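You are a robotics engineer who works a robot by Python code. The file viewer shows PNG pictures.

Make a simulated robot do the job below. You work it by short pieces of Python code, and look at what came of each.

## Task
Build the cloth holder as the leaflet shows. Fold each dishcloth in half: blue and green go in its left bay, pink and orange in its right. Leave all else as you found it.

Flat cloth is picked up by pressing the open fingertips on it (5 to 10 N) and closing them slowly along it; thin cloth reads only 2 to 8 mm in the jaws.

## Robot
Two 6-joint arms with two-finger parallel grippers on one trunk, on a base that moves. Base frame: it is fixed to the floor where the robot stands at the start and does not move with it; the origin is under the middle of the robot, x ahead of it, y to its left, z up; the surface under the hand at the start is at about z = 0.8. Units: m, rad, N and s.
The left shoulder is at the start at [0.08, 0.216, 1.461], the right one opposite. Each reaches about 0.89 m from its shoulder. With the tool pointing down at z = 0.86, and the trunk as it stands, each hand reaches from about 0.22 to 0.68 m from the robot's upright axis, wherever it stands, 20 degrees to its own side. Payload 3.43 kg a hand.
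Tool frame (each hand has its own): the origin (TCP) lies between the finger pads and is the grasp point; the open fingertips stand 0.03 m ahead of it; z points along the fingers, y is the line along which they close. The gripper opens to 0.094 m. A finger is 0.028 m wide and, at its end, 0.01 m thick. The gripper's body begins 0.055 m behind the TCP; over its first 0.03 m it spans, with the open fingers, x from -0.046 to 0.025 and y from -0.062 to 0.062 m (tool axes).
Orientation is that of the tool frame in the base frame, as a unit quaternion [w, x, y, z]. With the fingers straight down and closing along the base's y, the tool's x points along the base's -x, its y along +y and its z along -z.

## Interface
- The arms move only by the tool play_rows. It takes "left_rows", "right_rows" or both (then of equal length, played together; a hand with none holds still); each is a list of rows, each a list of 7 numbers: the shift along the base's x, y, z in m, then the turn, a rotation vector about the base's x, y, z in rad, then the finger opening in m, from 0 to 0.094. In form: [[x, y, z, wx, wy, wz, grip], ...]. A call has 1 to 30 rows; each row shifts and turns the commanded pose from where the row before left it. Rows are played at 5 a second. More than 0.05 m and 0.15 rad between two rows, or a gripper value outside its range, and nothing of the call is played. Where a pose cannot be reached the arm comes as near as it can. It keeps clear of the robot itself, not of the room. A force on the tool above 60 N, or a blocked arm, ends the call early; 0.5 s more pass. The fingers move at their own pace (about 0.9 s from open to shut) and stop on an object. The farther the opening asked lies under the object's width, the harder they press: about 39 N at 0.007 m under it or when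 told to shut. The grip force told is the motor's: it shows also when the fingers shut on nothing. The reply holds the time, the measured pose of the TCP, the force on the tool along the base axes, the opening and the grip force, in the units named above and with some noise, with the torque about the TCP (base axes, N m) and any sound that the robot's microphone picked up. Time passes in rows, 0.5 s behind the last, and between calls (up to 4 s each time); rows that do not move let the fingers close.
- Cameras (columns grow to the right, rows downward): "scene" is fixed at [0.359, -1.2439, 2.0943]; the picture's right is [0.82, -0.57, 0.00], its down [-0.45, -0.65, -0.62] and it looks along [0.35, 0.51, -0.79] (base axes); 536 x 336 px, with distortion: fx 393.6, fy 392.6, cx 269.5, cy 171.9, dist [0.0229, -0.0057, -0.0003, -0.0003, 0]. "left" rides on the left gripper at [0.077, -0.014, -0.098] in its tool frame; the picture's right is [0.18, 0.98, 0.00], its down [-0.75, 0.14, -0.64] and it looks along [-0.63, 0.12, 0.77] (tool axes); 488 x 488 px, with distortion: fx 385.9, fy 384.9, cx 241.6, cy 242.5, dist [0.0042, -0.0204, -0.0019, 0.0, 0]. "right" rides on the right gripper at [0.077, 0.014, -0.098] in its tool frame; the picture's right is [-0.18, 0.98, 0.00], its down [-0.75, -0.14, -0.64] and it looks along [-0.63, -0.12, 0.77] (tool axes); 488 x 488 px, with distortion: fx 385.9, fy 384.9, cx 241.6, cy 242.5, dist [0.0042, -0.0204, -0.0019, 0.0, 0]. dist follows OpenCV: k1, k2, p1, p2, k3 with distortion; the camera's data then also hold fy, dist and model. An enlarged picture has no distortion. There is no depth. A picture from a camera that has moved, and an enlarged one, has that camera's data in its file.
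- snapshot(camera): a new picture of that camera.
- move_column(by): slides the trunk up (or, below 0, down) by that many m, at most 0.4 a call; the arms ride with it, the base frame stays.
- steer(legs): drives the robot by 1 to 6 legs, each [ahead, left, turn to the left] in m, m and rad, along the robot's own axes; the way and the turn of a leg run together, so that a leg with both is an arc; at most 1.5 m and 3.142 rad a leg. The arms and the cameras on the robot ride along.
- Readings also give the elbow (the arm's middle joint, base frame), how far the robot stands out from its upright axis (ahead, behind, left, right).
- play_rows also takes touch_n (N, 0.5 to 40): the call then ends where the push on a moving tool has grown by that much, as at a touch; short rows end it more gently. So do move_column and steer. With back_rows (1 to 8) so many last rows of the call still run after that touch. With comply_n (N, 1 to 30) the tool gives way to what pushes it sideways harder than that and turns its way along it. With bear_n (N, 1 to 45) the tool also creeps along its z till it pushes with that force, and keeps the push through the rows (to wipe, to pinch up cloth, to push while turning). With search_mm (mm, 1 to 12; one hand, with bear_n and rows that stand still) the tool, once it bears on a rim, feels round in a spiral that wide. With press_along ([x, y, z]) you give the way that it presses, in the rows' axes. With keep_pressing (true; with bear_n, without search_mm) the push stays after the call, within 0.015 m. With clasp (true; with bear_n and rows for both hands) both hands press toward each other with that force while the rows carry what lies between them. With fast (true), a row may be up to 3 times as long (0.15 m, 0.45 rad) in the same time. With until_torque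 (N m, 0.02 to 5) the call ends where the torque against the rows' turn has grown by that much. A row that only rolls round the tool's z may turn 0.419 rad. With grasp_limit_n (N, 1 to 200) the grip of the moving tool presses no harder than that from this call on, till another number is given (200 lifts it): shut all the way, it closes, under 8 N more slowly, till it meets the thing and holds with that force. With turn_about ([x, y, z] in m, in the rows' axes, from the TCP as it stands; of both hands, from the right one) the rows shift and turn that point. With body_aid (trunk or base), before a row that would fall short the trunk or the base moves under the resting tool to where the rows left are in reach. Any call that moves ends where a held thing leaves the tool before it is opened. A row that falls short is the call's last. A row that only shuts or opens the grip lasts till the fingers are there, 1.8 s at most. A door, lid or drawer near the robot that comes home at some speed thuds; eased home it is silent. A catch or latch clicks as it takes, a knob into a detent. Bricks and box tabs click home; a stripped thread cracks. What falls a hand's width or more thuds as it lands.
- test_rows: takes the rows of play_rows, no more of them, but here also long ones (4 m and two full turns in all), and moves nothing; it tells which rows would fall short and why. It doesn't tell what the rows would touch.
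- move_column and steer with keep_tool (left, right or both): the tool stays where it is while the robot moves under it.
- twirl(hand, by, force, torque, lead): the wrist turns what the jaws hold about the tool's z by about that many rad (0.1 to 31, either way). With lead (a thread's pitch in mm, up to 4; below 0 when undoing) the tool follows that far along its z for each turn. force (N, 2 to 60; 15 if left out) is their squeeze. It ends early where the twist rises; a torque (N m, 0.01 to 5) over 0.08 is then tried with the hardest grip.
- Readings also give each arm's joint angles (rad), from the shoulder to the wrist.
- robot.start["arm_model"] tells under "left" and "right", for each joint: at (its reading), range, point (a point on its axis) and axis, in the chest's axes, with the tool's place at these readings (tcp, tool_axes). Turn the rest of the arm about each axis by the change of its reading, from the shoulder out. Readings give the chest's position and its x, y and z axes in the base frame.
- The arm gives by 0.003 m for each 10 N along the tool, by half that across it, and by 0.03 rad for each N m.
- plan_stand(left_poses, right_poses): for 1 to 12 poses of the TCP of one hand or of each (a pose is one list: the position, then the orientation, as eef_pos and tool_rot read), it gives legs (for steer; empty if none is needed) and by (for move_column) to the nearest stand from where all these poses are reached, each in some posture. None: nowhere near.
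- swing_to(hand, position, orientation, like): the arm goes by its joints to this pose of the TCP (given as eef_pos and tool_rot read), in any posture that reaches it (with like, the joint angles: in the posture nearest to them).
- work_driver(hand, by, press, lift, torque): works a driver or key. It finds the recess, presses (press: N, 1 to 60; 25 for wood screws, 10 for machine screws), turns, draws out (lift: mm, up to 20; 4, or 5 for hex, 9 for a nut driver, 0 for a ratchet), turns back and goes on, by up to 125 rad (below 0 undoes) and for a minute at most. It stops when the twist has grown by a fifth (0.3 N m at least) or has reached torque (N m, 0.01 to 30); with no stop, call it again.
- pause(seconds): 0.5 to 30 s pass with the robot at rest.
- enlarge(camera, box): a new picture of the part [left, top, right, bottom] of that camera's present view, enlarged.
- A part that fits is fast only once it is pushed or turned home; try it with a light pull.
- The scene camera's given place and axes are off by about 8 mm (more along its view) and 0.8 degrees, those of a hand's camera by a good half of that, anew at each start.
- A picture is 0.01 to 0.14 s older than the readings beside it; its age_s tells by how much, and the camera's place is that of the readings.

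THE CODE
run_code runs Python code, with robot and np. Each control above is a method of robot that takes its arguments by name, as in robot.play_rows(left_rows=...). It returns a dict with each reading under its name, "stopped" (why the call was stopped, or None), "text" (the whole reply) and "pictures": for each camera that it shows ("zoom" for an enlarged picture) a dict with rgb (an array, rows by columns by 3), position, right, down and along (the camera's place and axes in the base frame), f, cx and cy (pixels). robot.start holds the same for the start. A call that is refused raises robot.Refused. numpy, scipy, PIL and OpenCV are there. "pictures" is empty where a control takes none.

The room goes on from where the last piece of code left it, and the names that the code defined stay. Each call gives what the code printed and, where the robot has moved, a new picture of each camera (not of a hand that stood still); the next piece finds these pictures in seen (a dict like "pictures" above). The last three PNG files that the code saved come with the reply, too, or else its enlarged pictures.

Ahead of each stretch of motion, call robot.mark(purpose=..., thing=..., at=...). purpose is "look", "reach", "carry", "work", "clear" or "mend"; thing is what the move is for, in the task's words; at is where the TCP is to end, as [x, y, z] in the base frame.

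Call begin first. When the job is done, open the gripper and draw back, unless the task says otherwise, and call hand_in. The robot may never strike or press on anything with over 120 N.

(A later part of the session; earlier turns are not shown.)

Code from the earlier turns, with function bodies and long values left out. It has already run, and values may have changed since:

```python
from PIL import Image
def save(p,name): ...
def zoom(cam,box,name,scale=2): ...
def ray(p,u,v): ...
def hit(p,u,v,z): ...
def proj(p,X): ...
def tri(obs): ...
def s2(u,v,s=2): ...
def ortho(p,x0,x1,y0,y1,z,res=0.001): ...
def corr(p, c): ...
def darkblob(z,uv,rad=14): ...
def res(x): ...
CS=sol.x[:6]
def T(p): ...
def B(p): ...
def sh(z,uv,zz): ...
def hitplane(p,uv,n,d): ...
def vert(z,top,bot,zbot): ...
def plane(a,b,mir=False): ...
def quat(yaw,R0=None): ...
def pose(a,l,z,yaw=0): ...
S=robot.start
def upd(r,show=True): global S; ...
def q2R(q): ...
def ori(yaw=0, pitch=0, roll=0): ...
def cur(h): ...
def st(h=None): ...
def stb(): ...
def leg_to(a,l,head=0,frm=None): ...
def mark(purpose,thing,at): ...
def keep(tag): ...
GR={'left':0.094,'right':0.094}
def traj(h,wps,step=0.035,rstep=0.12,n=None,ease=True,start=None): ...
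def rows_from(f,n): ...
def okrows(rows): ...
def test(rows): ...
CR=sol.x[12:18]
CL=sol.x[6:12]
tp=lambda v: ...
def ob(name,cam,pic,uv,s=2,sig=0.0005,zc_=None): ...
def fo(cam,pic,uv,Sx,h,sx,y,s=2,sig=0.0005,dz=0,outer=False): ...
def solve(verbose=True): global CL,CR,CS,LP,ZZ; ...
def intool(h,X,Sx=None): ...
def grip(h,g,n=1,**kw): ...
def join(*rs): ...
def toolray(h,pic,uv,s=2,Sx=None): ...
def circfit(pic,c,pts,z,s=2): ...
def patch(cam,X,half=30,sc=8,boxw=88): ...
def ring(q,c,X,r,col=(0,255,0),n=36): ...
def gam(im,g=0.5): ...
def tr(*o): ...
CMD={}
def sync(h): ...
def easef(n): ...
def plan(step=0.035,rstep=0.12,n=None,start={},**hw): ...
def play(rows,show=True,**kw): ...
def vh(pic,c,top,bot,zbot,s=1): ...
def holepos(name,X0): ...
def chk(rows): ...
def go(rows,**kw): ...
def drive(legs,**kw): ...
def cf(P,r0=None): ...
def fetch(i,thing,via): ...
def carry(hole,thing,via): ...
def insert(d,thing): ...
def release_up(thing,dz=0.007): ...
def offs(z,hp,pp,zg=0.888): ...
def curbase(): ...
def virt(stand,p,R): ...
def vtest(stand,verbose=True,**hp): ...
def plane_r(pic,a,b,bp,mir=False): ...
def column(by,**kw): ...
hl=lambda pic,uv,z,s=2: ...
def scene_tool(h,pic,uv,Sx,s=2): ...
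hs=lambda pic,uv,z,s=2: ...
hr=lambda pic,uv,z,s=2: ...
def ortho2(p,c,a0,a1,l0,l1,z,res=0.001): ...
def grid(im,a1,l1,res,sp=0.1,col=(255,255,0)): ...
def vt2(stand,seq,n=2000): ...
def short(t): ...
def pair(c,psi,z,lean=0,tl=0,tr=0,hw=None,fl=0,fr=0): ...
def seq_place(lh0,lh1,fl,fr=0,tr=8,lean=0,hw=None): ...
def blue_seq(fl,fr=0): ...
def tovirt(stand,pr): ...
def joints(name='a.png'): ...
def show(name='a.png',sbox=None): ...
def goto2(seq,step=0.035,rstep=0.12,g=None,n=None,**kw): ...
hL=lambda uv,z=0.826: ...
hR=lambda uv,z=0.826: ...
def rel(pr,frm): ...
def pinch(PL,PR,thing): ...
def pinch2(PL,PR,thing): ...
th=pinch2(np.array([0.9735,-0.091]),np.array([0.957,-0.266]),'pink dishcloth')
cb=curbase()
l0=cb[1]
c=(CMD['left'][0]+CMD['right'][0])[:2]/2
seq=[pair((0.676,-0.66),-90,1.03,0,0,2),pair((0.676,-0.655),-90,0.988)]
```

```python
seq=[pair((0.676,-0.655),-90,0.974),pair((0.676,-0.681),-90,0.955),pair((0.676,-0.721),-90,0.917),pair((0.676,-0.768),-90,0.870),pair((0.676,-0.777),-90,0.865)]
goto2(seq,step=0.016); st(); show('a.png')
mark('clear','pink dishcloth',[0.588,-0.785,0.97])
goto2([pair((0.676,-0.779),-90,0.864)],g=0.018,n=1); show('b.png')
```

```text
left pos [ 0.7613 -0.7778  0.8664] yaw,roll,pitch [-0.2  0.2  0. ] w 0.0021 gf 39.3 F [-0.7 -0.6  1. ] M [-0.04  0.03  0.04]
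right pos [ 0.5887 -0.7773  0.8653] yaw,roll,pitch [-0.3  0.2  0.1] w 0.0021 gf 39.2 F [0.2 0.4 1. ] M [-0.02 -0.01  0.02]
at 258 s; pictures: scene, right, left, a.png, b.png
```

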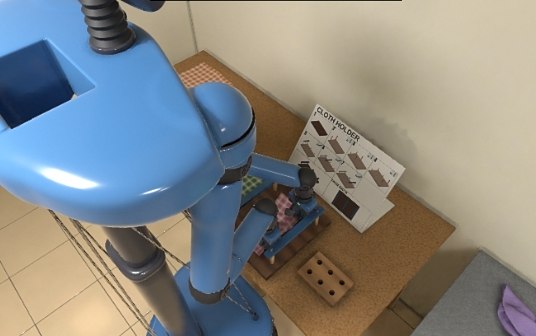

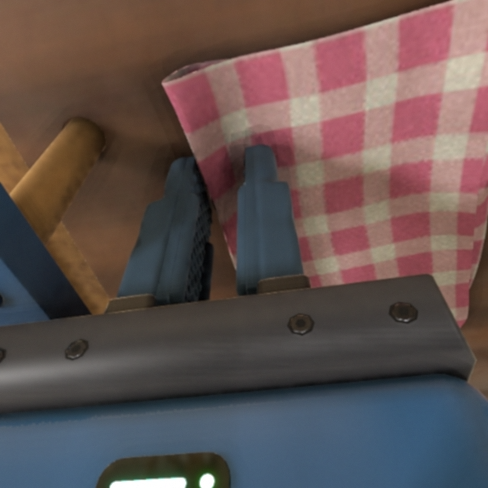

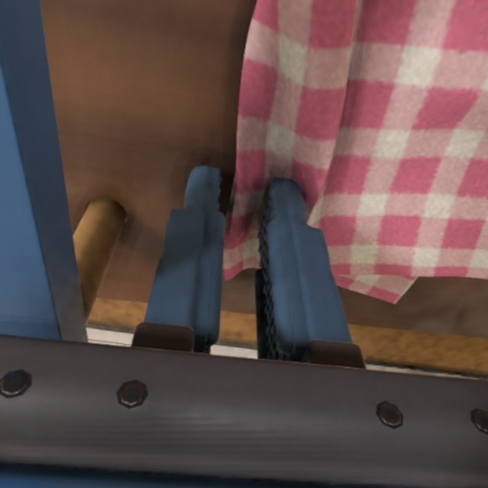

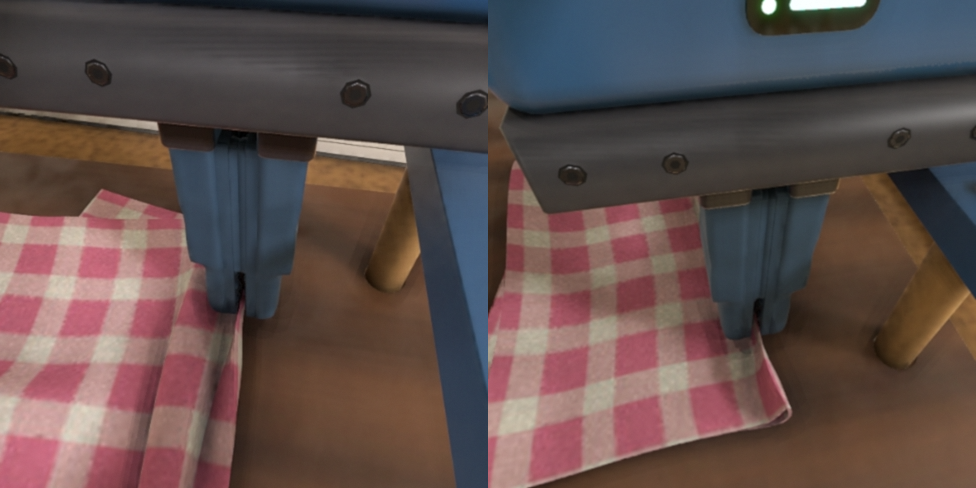

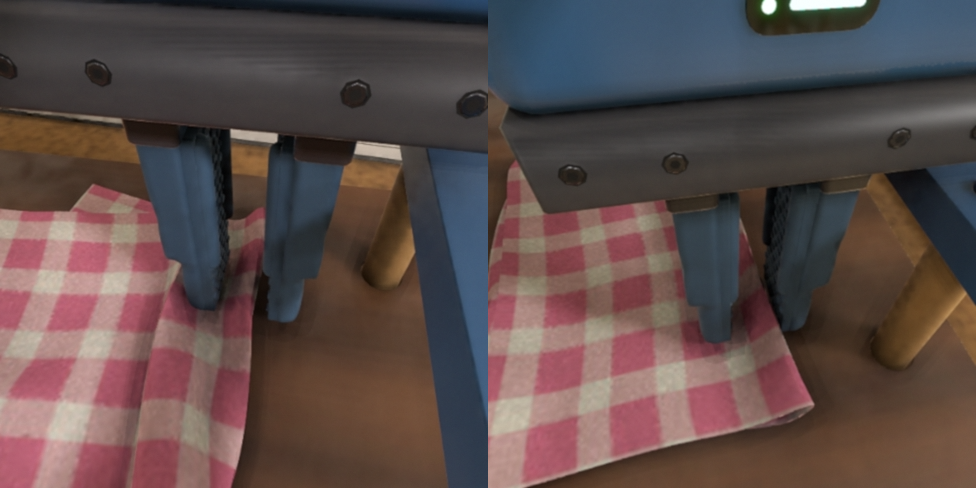

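```python
goto2([pair((0.676,-0.787),-90,0.867),pair((0.676,-0.787),-90,0.886),pair((0.676,-0.772),-90,0.972)],step=0.02,g=0.018); st()
show('a.png')
pl=robot.snapshot(camera='left')['pictures']['left']; pr=robot.snapshot(camera='right')['pictures']['right']
zs=zoom('scene',[225,160,335,250],'c.png')
Image.fromarray(np.hstack([grid(ortho2(pp,cc,0.50,0.85,-0.86,-0.60,0.827,0.0005),0.85,-0.60,0.0005,0.05) for pp,cc in ((zs,CS),(pr,CR),(pl,CL))])).save('b.png')
```

```text
left pos [ 0.7625 -0.7722  0.9723] yaw,roll,pitch [-0.2  0.4 -0.1] w 0.018 gf 0.2 F [ 0.2 -1.   0.1] M [-0.01  0.04 -0.02]
right pos [ 0.5891 -0.7736  0.973 ] yaw,roll,pitch [-0.3  0.2  0.1] w 0.0182 gf 0.0 F [1.3 0.5 0.2] M [-0.04 -0.   -0.02]
at 260 s; pictures: scene, right, left, a.png, c.png, b.png
```

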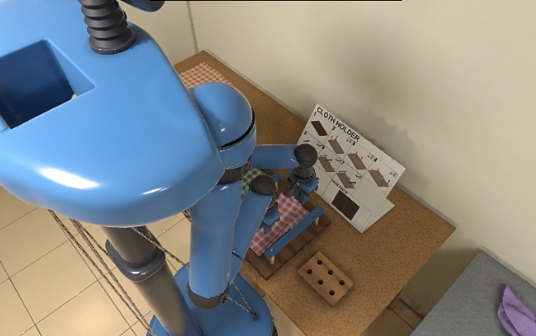

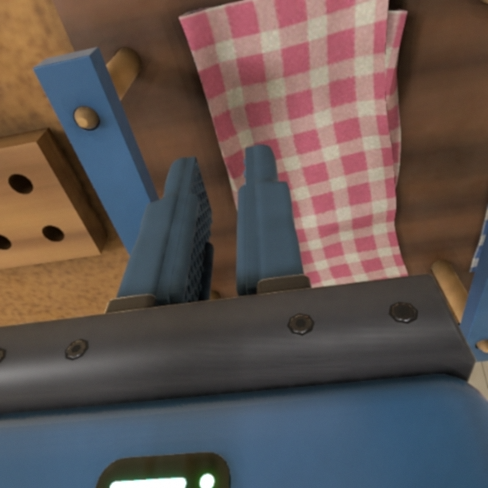

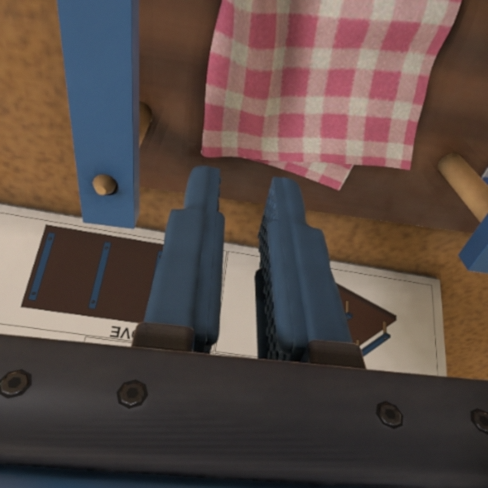

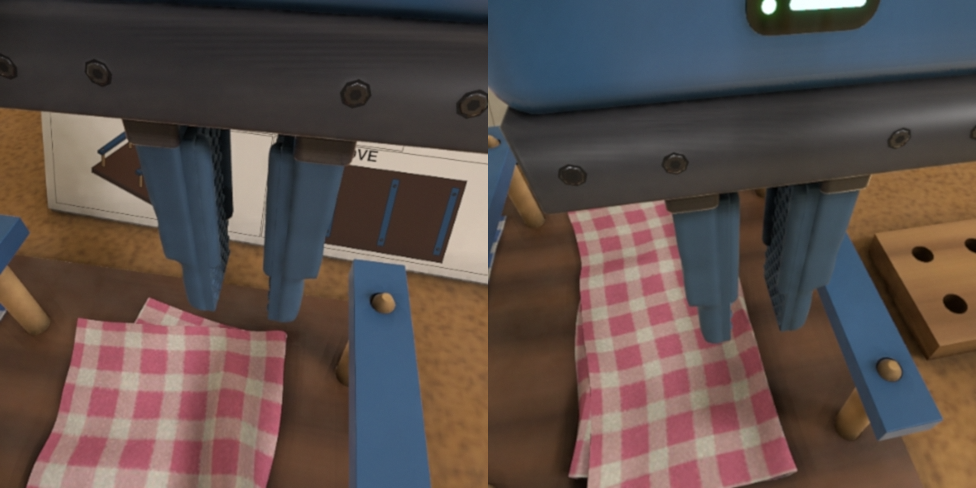

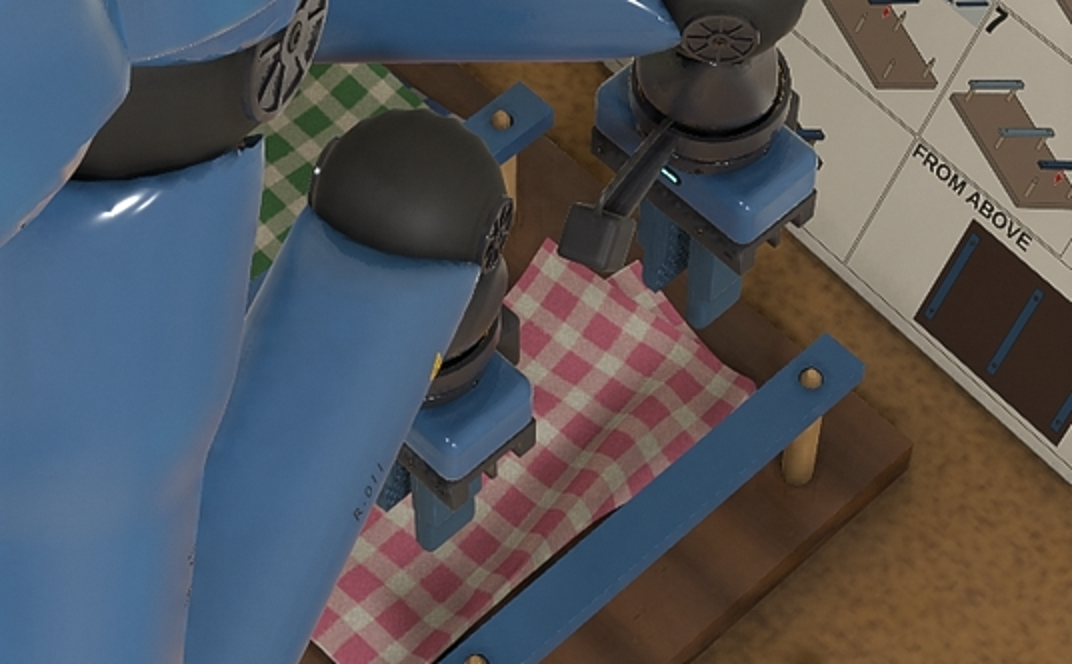

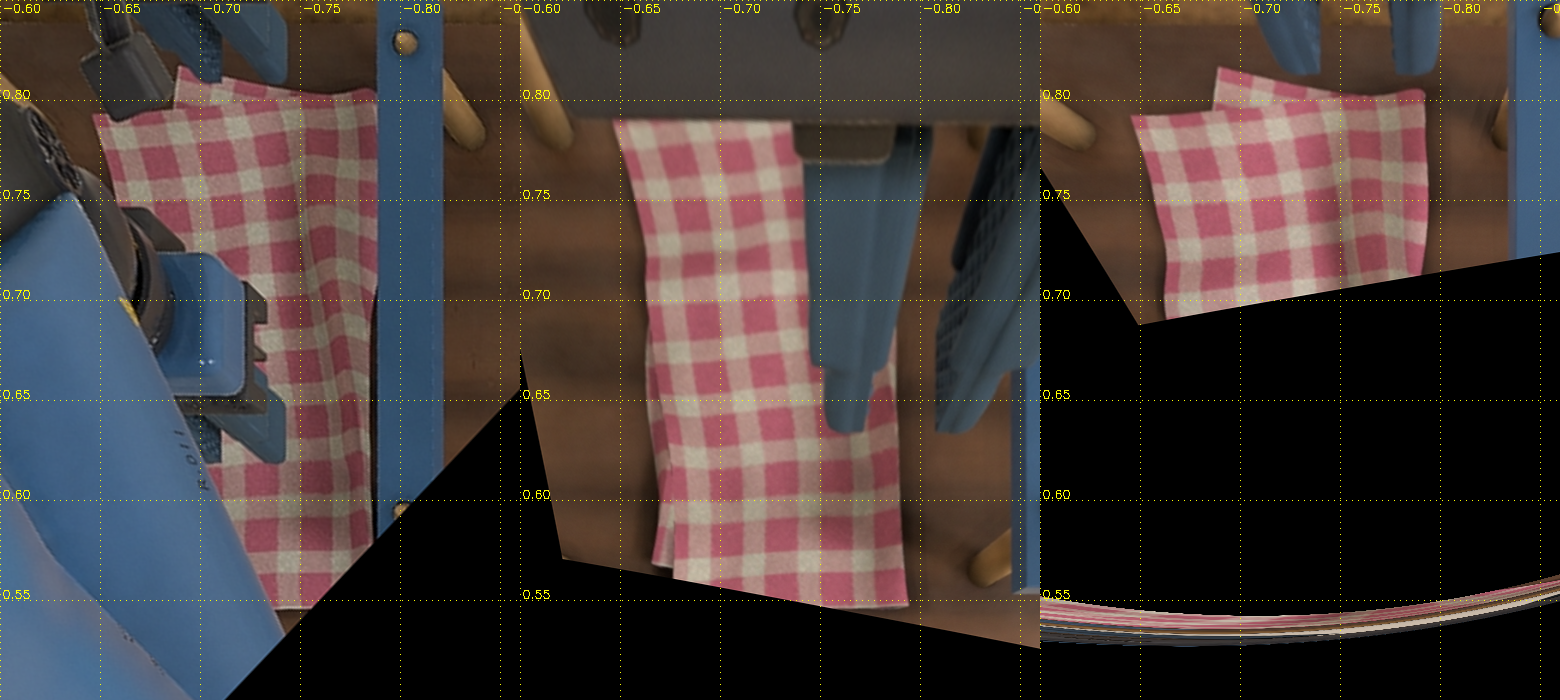

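```python
mark('mend','pink dishcloth',[0.787,-0.772,0.858])
go(plan(step=0.03,left=[([0.775,-0.733,0.90],ori(0,0,-6),0.0),([0.778,-0.731,0.866],ori(0,0,-6),0.0)])); st('left')
Rk=CMD['left'][1]
play({'left_rows':[[0,0,0,0,0,0,0.0]]*4},bear_n=3); st('left'); CMD['left']=(cur('left')[0],Rk)
z1=zoom('left',[120,0,488,368],'a.png')
p=CMD['left'][0]
rows=plan(step=0.005,left=[([p[0]+0.005,p[1]-0.022,p[2]],ori(-4,0,-6),None)])
go(rows,bear_n=3); st('left')
z1=zoom('left',[120,0,488,368],'b.png')
```

```text
left pos [ 0.7791 -0.7314  0.8657] yaw,roll,pitch [-0.3 -6.  -0.4] w 0.0 gf 28.6 F [-0.6  0.6  0.1] M [-0.01  0.01  0.01]
left pos [ 0.7781 -0.7313  0.8623] yaw,roll,pitch [-0.3 -6.  -0.4] w 0.0 gf 29.0 F [0.1 0.3 0.8] M [0. 0. 0.]
left pos [ 0.7824 -0.7527  0.8596] yaw,roll,pitch [-3.6 -5.9 -0.2] w 0.0 gf 29.0 F [0.3 0.2 3.6] M [ 0.05 -0.05  0.  ]
at 264 s; pictures: scene, left, a.png, b.png
```

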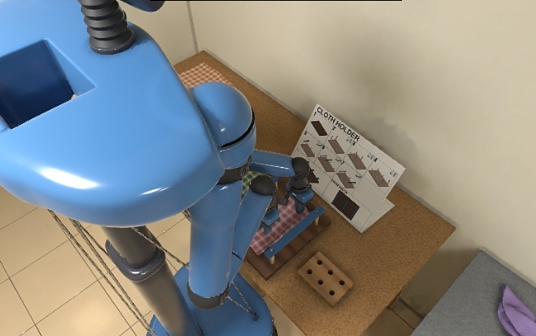

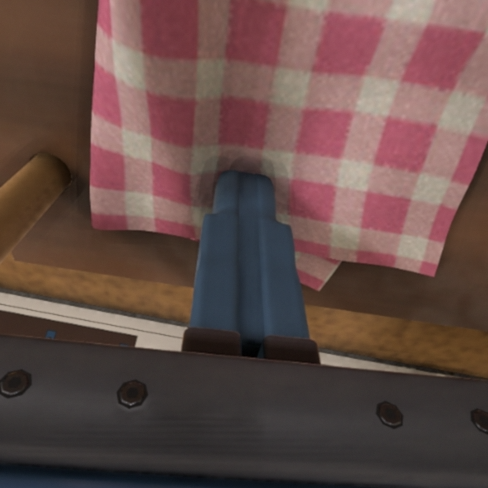

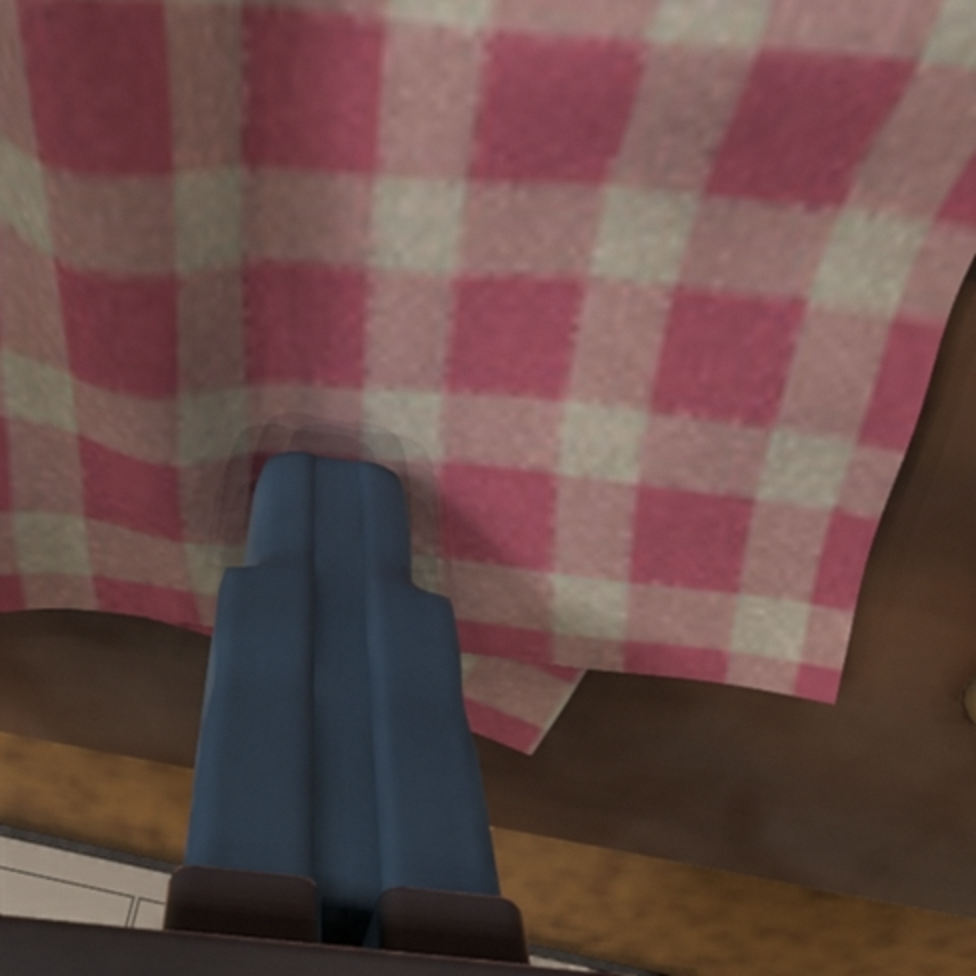

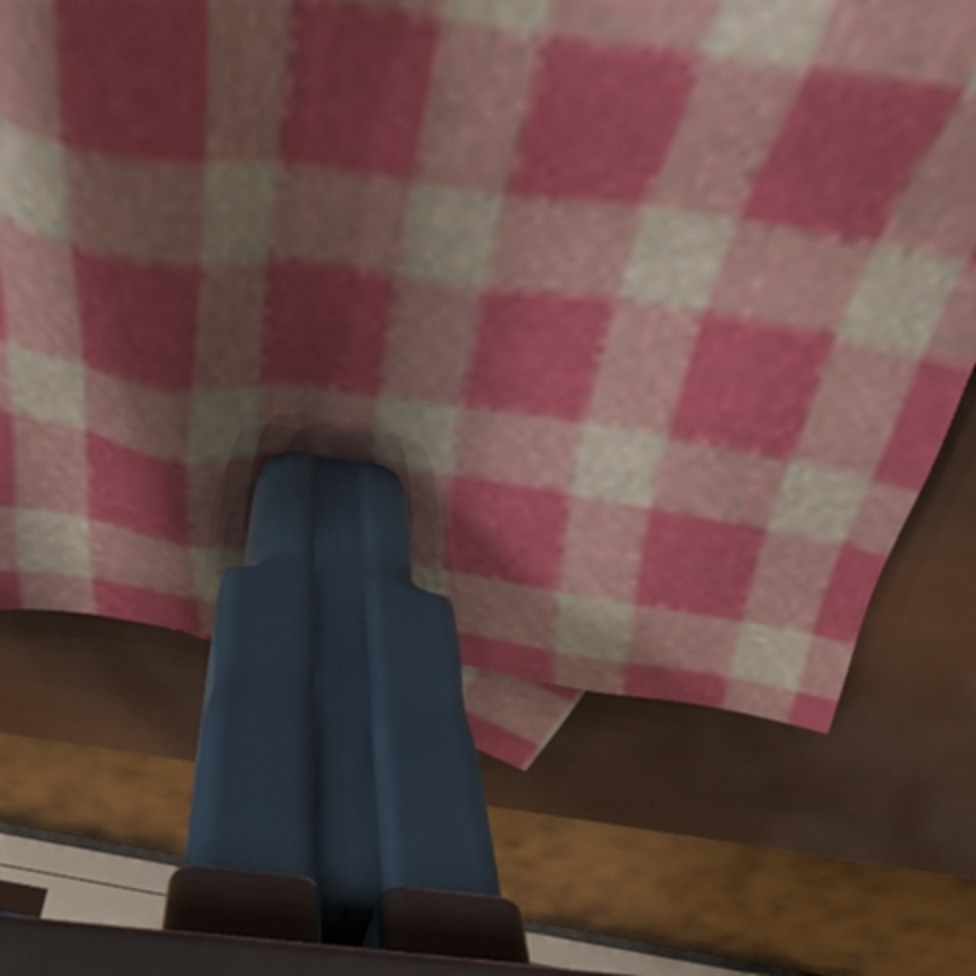

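```python
z1=zoom('left',[120,0,488,368],'b.png')
ct=hl(z1,(830,733),0.826); cbm=hl(z1,(526,769),0.825); print(ct,cbm)
CMD['left']=(cur('left')[0],ori(-4,0,-6)); p=CMD['left'][0]
m=(ct+cbm)[:2]/2; v=(ct-cbm)[:2]; yw=np.degrees(np.arctan2(-v[0],v[1])); print(m,np.linalg.norm(v),yw)
mark('mend','pink dishcloth',[*m,0.856])
go(plan(step=0.02,left=[([p[0]+0.002,p[1]+0.004,0.885],None,0.0),([m[0]-0.002,m[1]-0.002,0.895],ori(yw),0.04)])); st('left')
z2=zoom('left',[90,0,410,320],'a.png')
pl=robot.snapshot(camera='left')['pictures']['left']; pr=robot.snapshot(camera='right')['pictures']['right']
zs=zoom('scene',[225,160,335,250],'c.png')
Image.fromarray(np.hstack([grid(ortho2(pp,cc,0.50,0.85,-0.86,-0.60,0.826,0.0005),0.85,-0.60,0.0005,0.05) for pp,cc in ((zs,CS),(pr,CR),(pl,CL))])).save('b.png')
```

```text
[ 0.8069 -0.6687  0.826 ] [ 0.8265 -0.7152  0.825 ]
[ 0.8167 -0.692 ] 0.05055431262294333 22.870076226896632
left pos [ 0.8151 -0.6948  0.8934] yaw,roll,pitch [23.  -0.  -0.1] w 0.0437 gf 0.0 F [-0.4  1.1 -0.4] M [-0.01  0.01  0.02]
at 266 s; pictures: scene, left, a.png, c.png, b.png
```

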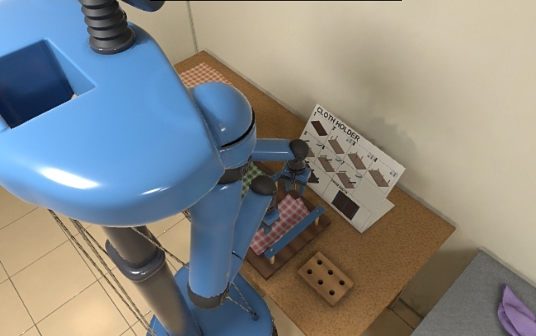

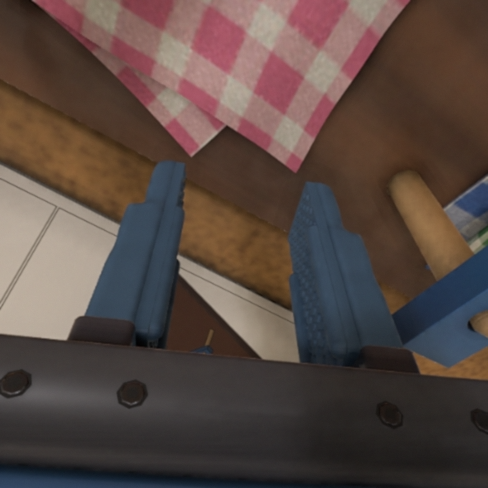

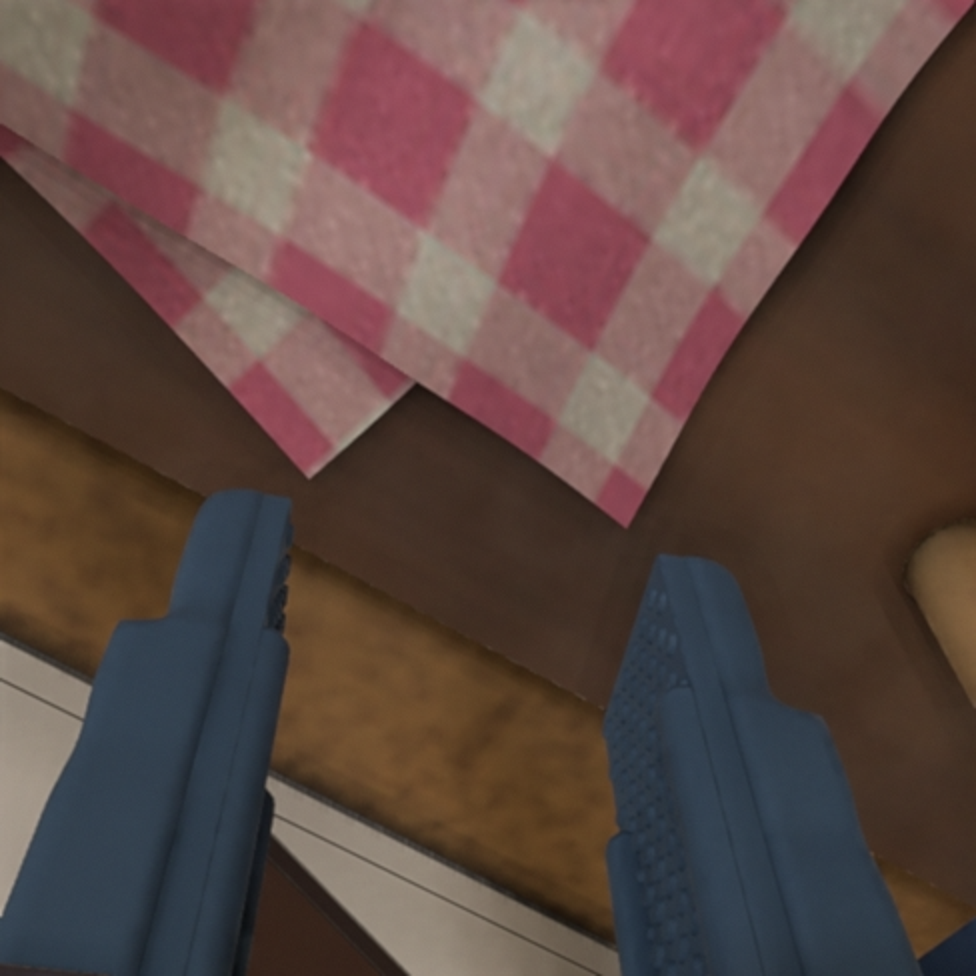

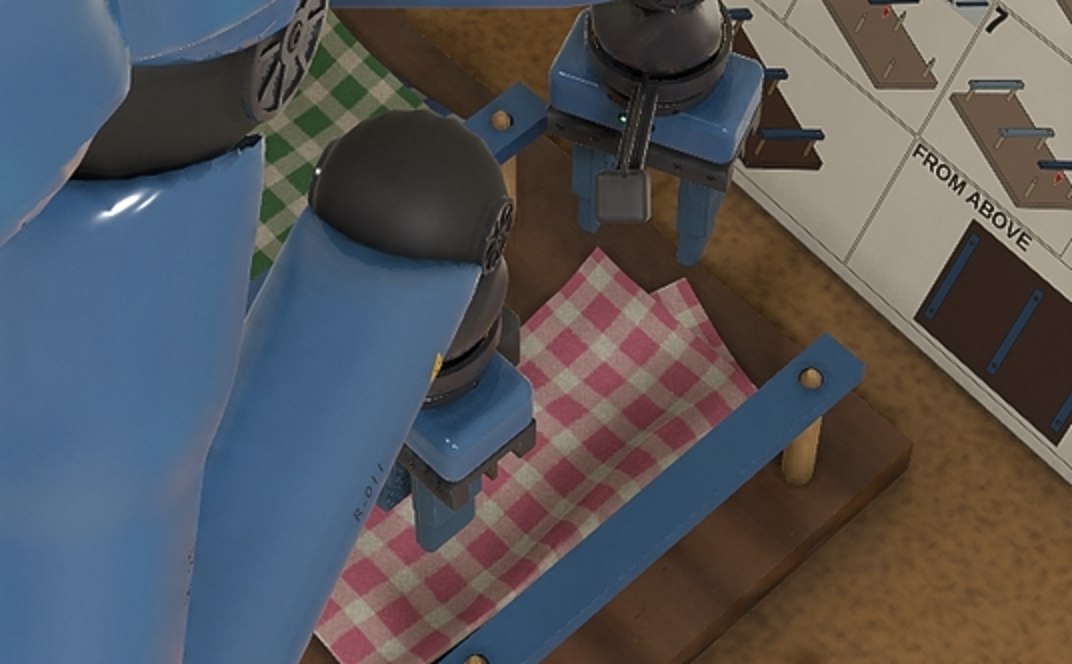

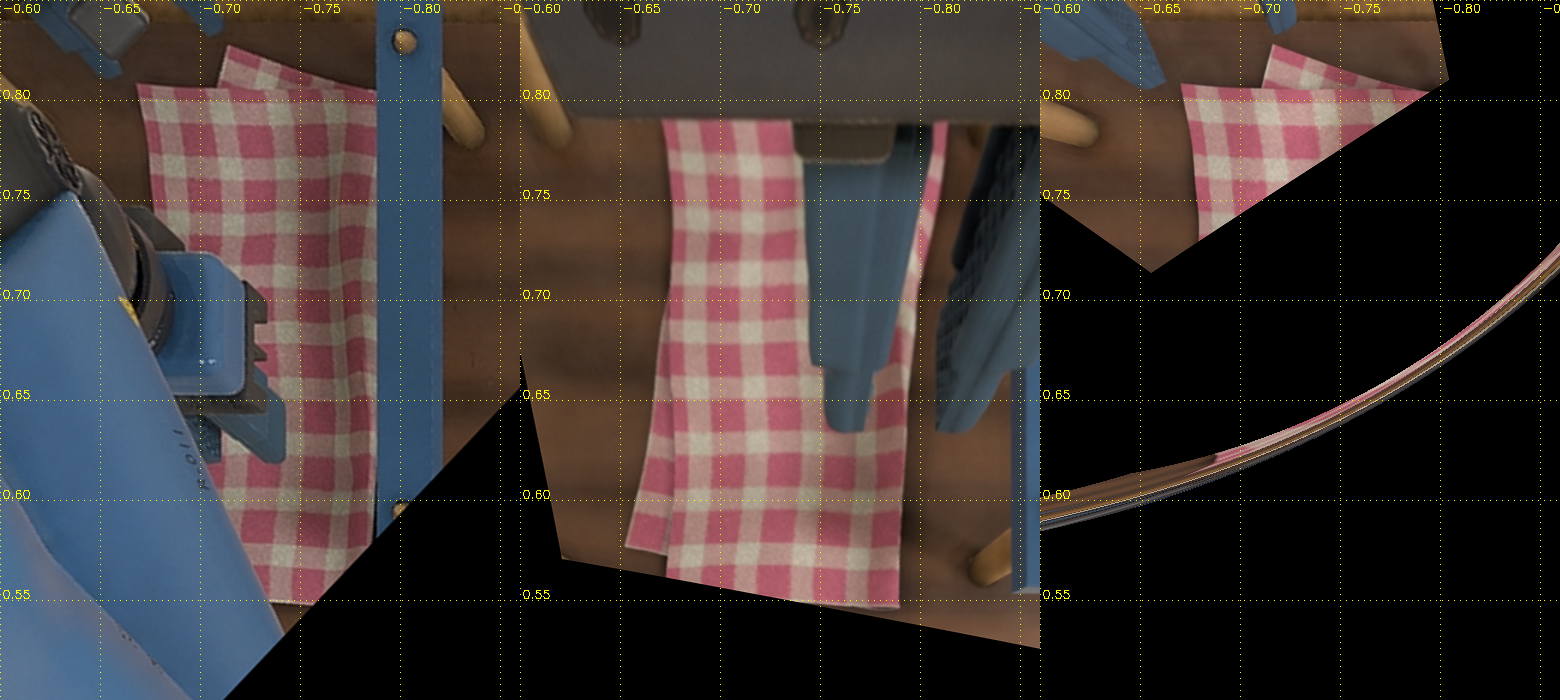

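```python
print(st())
print(CMD, GR)
p=robot.snapshot(camera='left')['pictures']['left']
from PIL import Image
Image.fromarray(p['rgb']).resize((976,976),Image.LANCZOS).save('l.png')
p2=robot.snapshot(camera='right')['pictures']['right']
Image.fromarray(p2['rgb']).resize((976,976),Image.LANCZOS).save('r.png')
```

```text
left pos [ 0.8151 -0.6948  0.8934] yaw,roll,pitch [23.  -0.  -0.1] w 0.0437 gf 0.0 F [-0.4  1.1 -0.4] M [-0.01  0.01  0.02]
right pos [ 0.5901 -0.772   0.9722] yaw,roll,pitch [-0.3  0.2  0.1] w 0.0182 gf 0.1 F [-0.1 -0.7  0.7] M [-0.02  0.03 -0.01]
None
{'left': (array([ 0.8147, -0.694 ,  0.895 ]), Rotation.from_matrix(array([[-0.8501, -0.5266, -0.    ],
                            [-0.5266,  0.8501,  0.    ],
                            [-0.    ,  0.    , -1.    ]]))), 'right': (array([ 0.589, -0.772,  0.972]), Rotation.from_matrix(array([[-0.9879, -0.1549, -0.    ],
                            [-0.1549,  0.9879, -0.    ],
                            [ 0.    , -0.    , -1.    ]])))} {'left': 0.04, 'right': 0.018}
at 266 s; pictures: l.png, r.png
```

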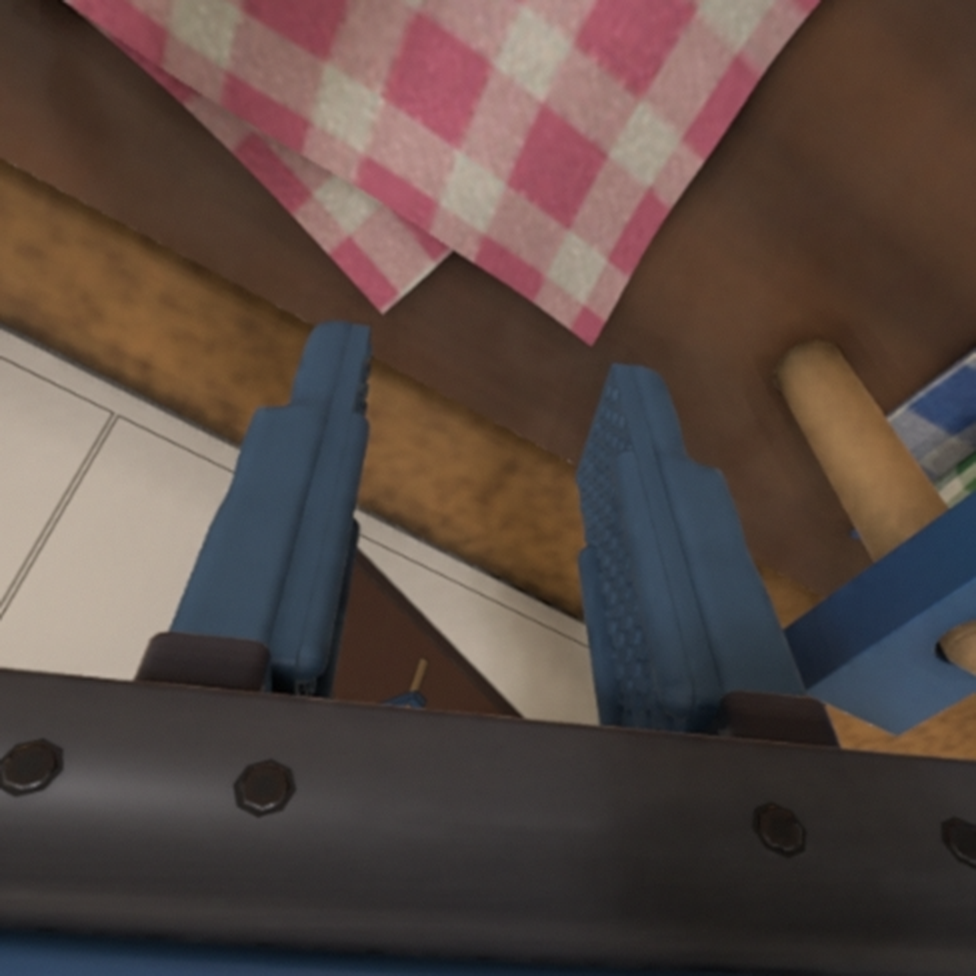

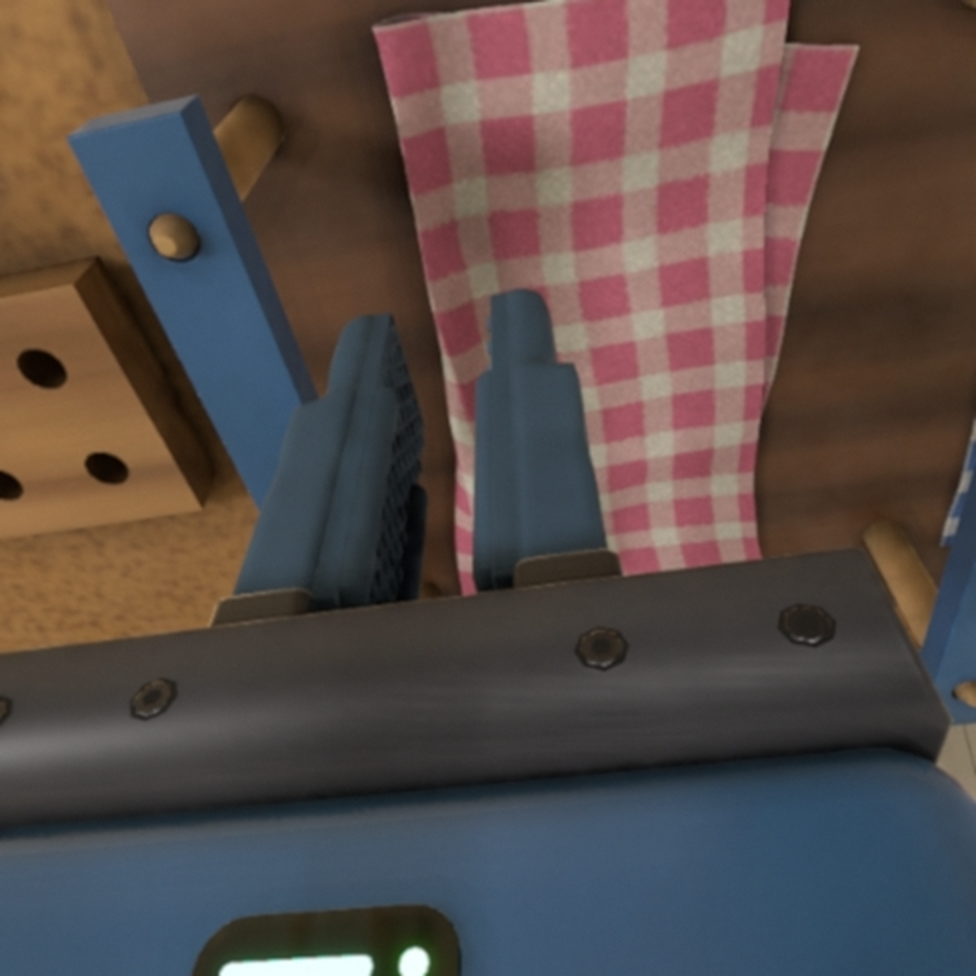

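```python
for uv in [(384,313),(592,344),(452,251),(182,100)]:
    print(uv,hl(p,uv,0.8255))
im=ortho2(p,CL,0.76,0.86,-0.78,-0.62,0.8255,0.0002)
print(type(im))
from PIL import ImageDraw
im=grid(im,0.86,-0.62,0.0002,0.01)
im=im if isinstance(im,Image.Image) else Image.fromarray(im)
d=ImageDraw.Draw(im)
def px(a,l): return ((-0.62-l)/0.0002,(0.86-a)/0.0002)
c=np.array([0.8125,-0.700]); y=np.array([-np.sin(np.radians(23)),np.cos(np.radians(23))]); x=np.array([y[1],-y[0]])
for s in (1,-1):
    pts=[c+s*y*u+x*v for u,v in [(0.022,-0.014),(0.032,-0.014),(0.032,0.014),(0.022,0.014),(0.022,-0.014)]]
    d.line([px(*q) for q in pts],fill=(0,255,0),width=2)
im.save('o.png')
```

```text
(384, 313) [ 0.8281 -0.7158  0.8255]
(592, 344) [ 0.8082 -0.67    0.8255]
(452, 251) [ 0.8066 -0.7103  0.8255]
(182, 100) [ 0.8091 -0.7706  0.8255]
<class 'numpy.ndarray'>
at 266 s; pictures: o.png
```

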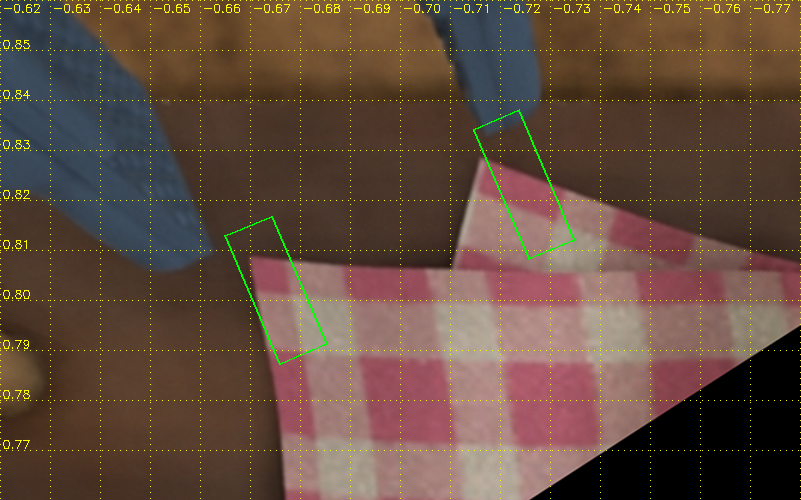

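```python
mark('mend','pink dishcloth',[0.807,-0.687,0.856])
go(plan(n=2,left=[([0.8122,-0.6995,0.863],ori(23),0.04)]))
r=play({'left_rows':[[0,0,0,0,0,0,0.04]]*4},bear_n=6); st('left')
print(r['text'][-300:])
y3=B(np.array([*y,0.0]))
N=8
gs=list(np.linspace(0.0365,0.012,N))+[0.012]
rows=[[*(y3*(0.014/N if i>0 else 0)),0,0,0,float(gs[i])] for i in range(N+1)]
print(np.round(rows,4))
```

```text
left pos [ 0.8122 -0.6997  0.8571] yaw,roll,pitch [23.  -0.1 -0.2] w 0.0407 gf 0.4 F [-1.5  1.9  8.6] M [ 0.06  0.1  -0.02]
 about the tool's z of: [4.014, -1.92]
trunk travel left (down, up): [-0.837, 0.003]
robot x, y, heading: [0.4414, -0.5656, 0.157]
stands out: [0.519, 0.401, 0.321, 0.341]
chest position: [0.4383, -0.566, 1.5053]
chest axes: [[0.988, 0.1546, 0.0009], [-0.1546, 0.988, -0.0003], [-0.001, 0.0002, 1.0]]
[[-0.      0.      0.      0.      0.      0.      0.0365]
 [-0.0009  0.0015  0.      0.      0.      0.      0.033 ]
 [-0.0009  0.0015  0.      0.      0.      0.      0.0295]
 [-0.0009  0.0015  0.      0.      0.      0.      0.026 ]
 [-0.0009  0.0015  0.      0.      0.      0.      0.0225]
 [-0.0009  0.0015  0.      0.      0.      0.      0.019 ]
 [-0.0009  0.0015  0.      0.      0.      0.      0.0155]
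 [-0.0009  0.0015  0.      0.      0.      0.      0.012 ]
 [-0.0009  0.0015  0.      0.      0.      0.      0.012 ]]
at 268 s; pictures: scene, left
```

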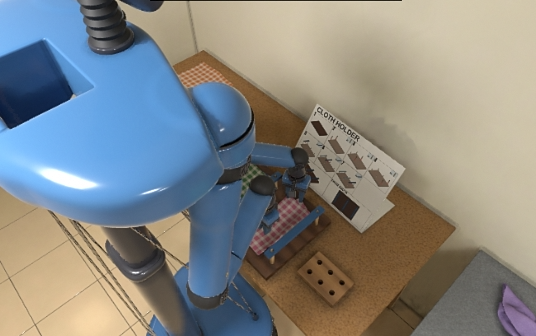

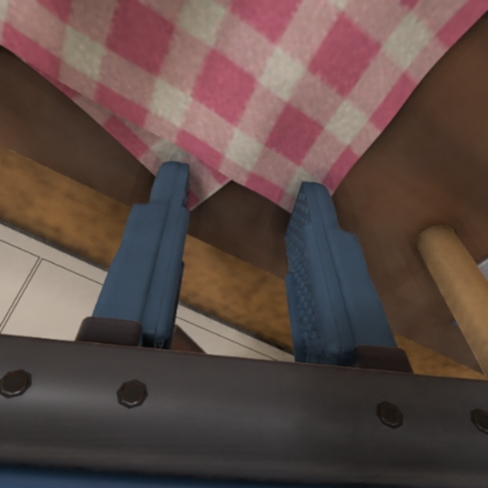

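```python
r=play({'left_rows':rows},bear_n=6); st('left')
```

```text
left pos [ 0.8078 -0.6889  0.858 ] yaw,roll,pitch [22.8 -0.3  0. ] w 0.0109 gf 0.5 F [ 0.1 -1.9  7.9] M [-0.03  0.01  0.01]
at 270 s; pictures: scene, left
```

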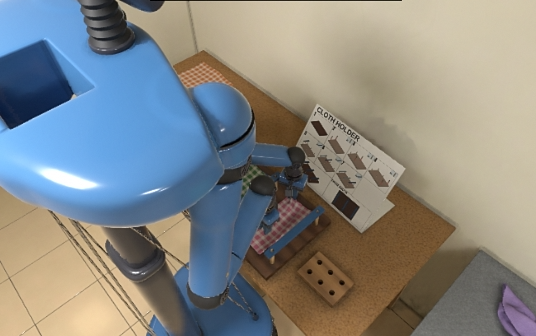

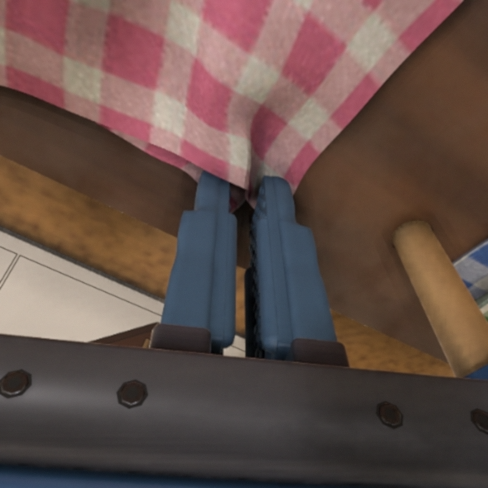

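```python
CMD['left']=(cur('left')[0],ori(23))
mark('clear','pink dishcloth',[0.80,-0.70,0.965])
go(plan(step=0.025,left=[([0.808,-0.690,0.885],ori(23),0.012),([0.80,-0.705,0.965],ori(8),0.018)])); st('left')
p=robot.snapshot(camera='left')['pictures']['left']
Image.fromarray(p['rgb']).resize((976,976),Image.LANCZOS).save('l.png')
p2=robot.snapshot(camera='right')['pictures']['right']
Image.fromarray(p2['rgb']).resize((976,976),Image.LANCZOS).save('r.png')
```

```text
left pos [ 0.7994 -0.7027  0.9613] yaw,roll,pitch [ 8.1  0.  -0.1] w 0.0168 gf 0.0 F [0.4 0.7 1.1] M [-0.01  0.01  0.  ]
at 272 s; pictures: scene, left, l.png, r.png
```

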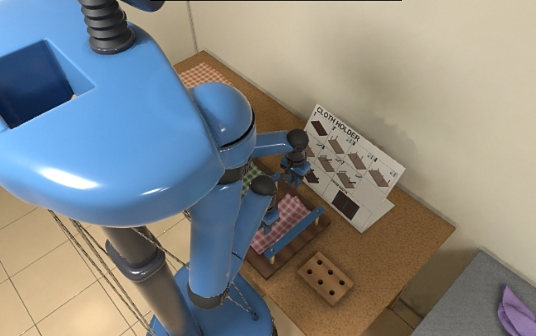

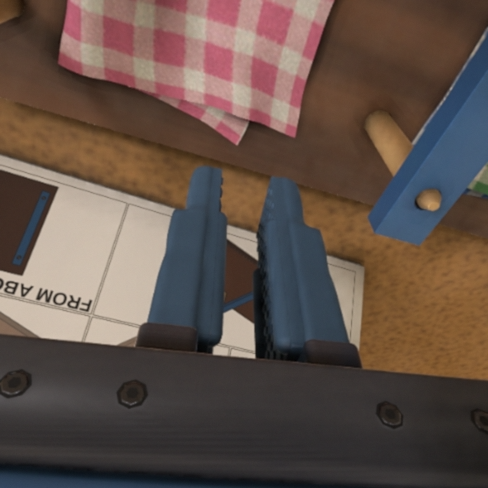

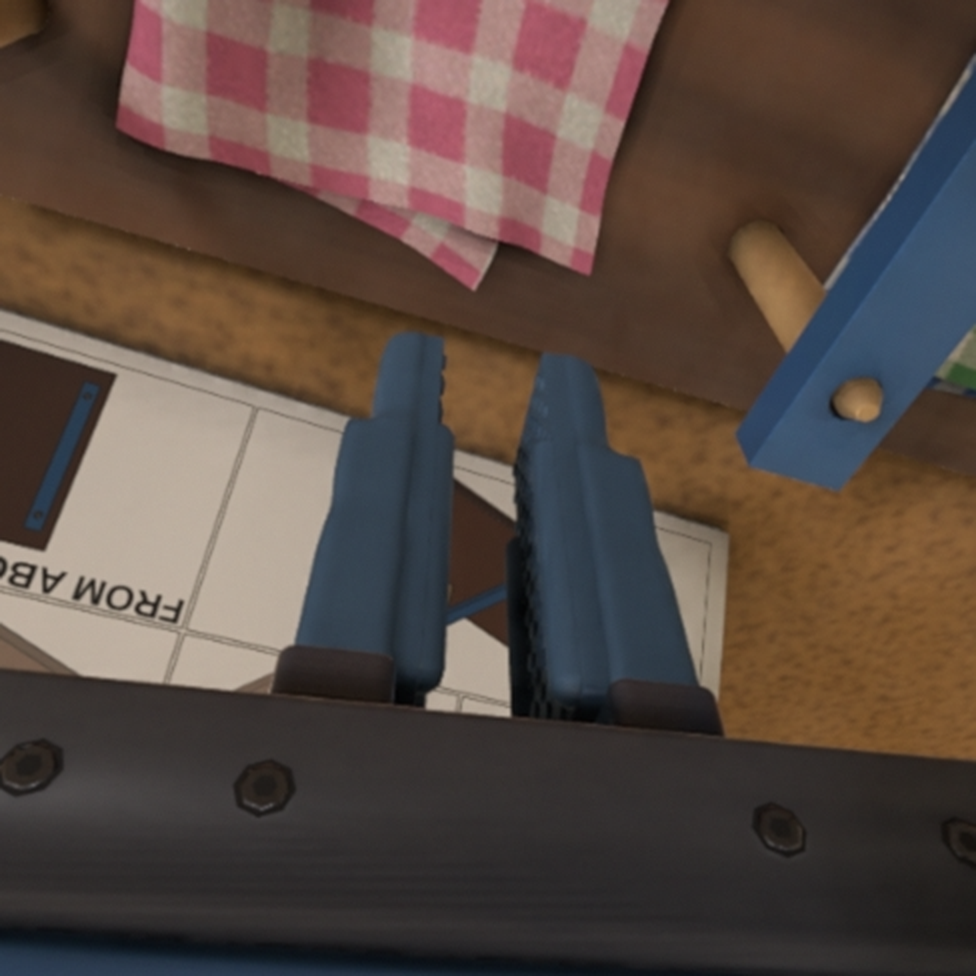

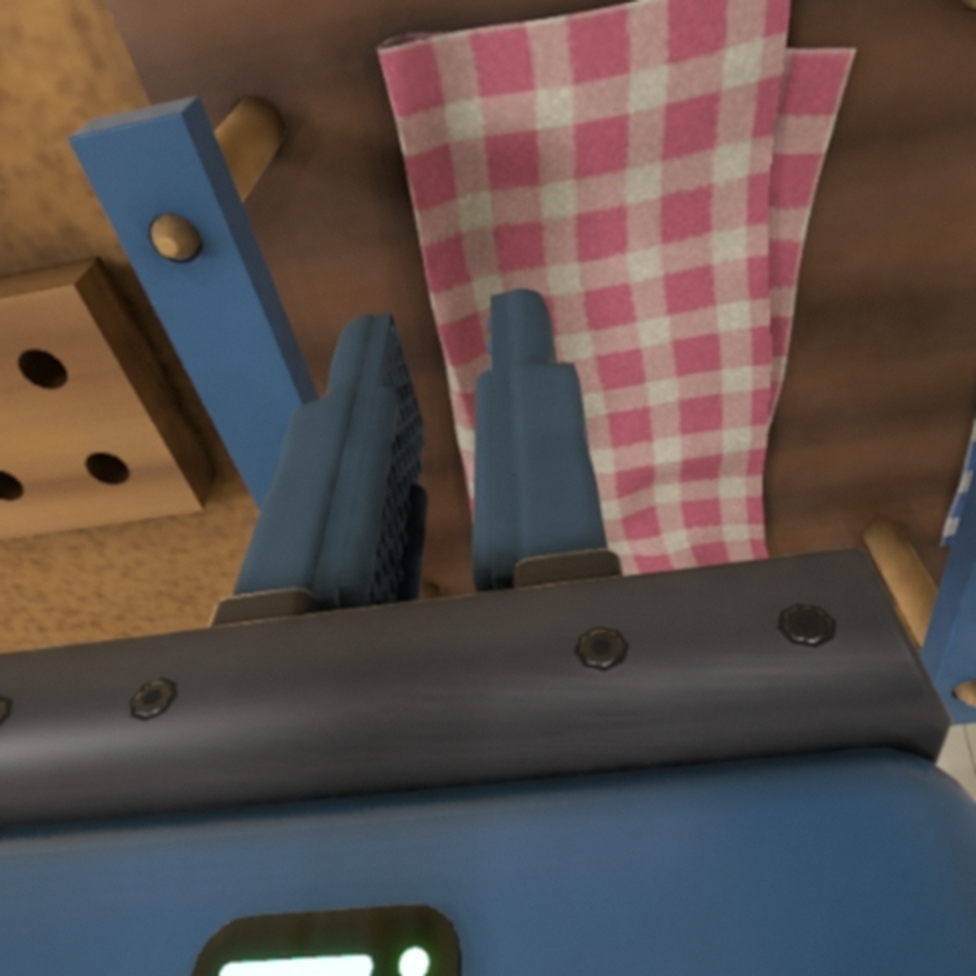

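```python
A_=hl(p,(474,290),0.8255);B_=hl(p,(590,274),0.8255);print(A_,B_,np.linalg.norm(A_-B_), hl(p,(117,126),0.8285))
A2=hr(p2,(856,48),0.8255);print(A2, hr(p2,(790,0),0.827), hr(p2,(378,47),0.829))
im=ortho2(p,CL,0.70,0.86,-0.84,-0.60,0.8255,0.0003); im=grid(im,0.86,-0.60,0.0003,0.02)
(im if isinstance(im,Image.Image) else Image.fromarray(im)).save('o.png')
im=ortho2(p2,CR,0.53,0.80,-0.84,-0.60,0.8255,0.0003); im=grid(im,0.80,-0.60,0.0003,0.02)
(im if isinstance(im,Image.Image) else Image.fromarray(im)).save('o2.png')
```

```text
[ 0.8246 -0.6977  0.8255] [ 0.8081 -0.6642  0.8255] 0.03735943866493926 [ 0.8067 -0.8072  0.8285]
[ 0.5778 -0.6538  0.8255] [ 0.5617 -0.6739  0.827 ] [ 0.5514 -0.7893  0.829 ]
at 272 s; pictures: o.png, o2.png
```

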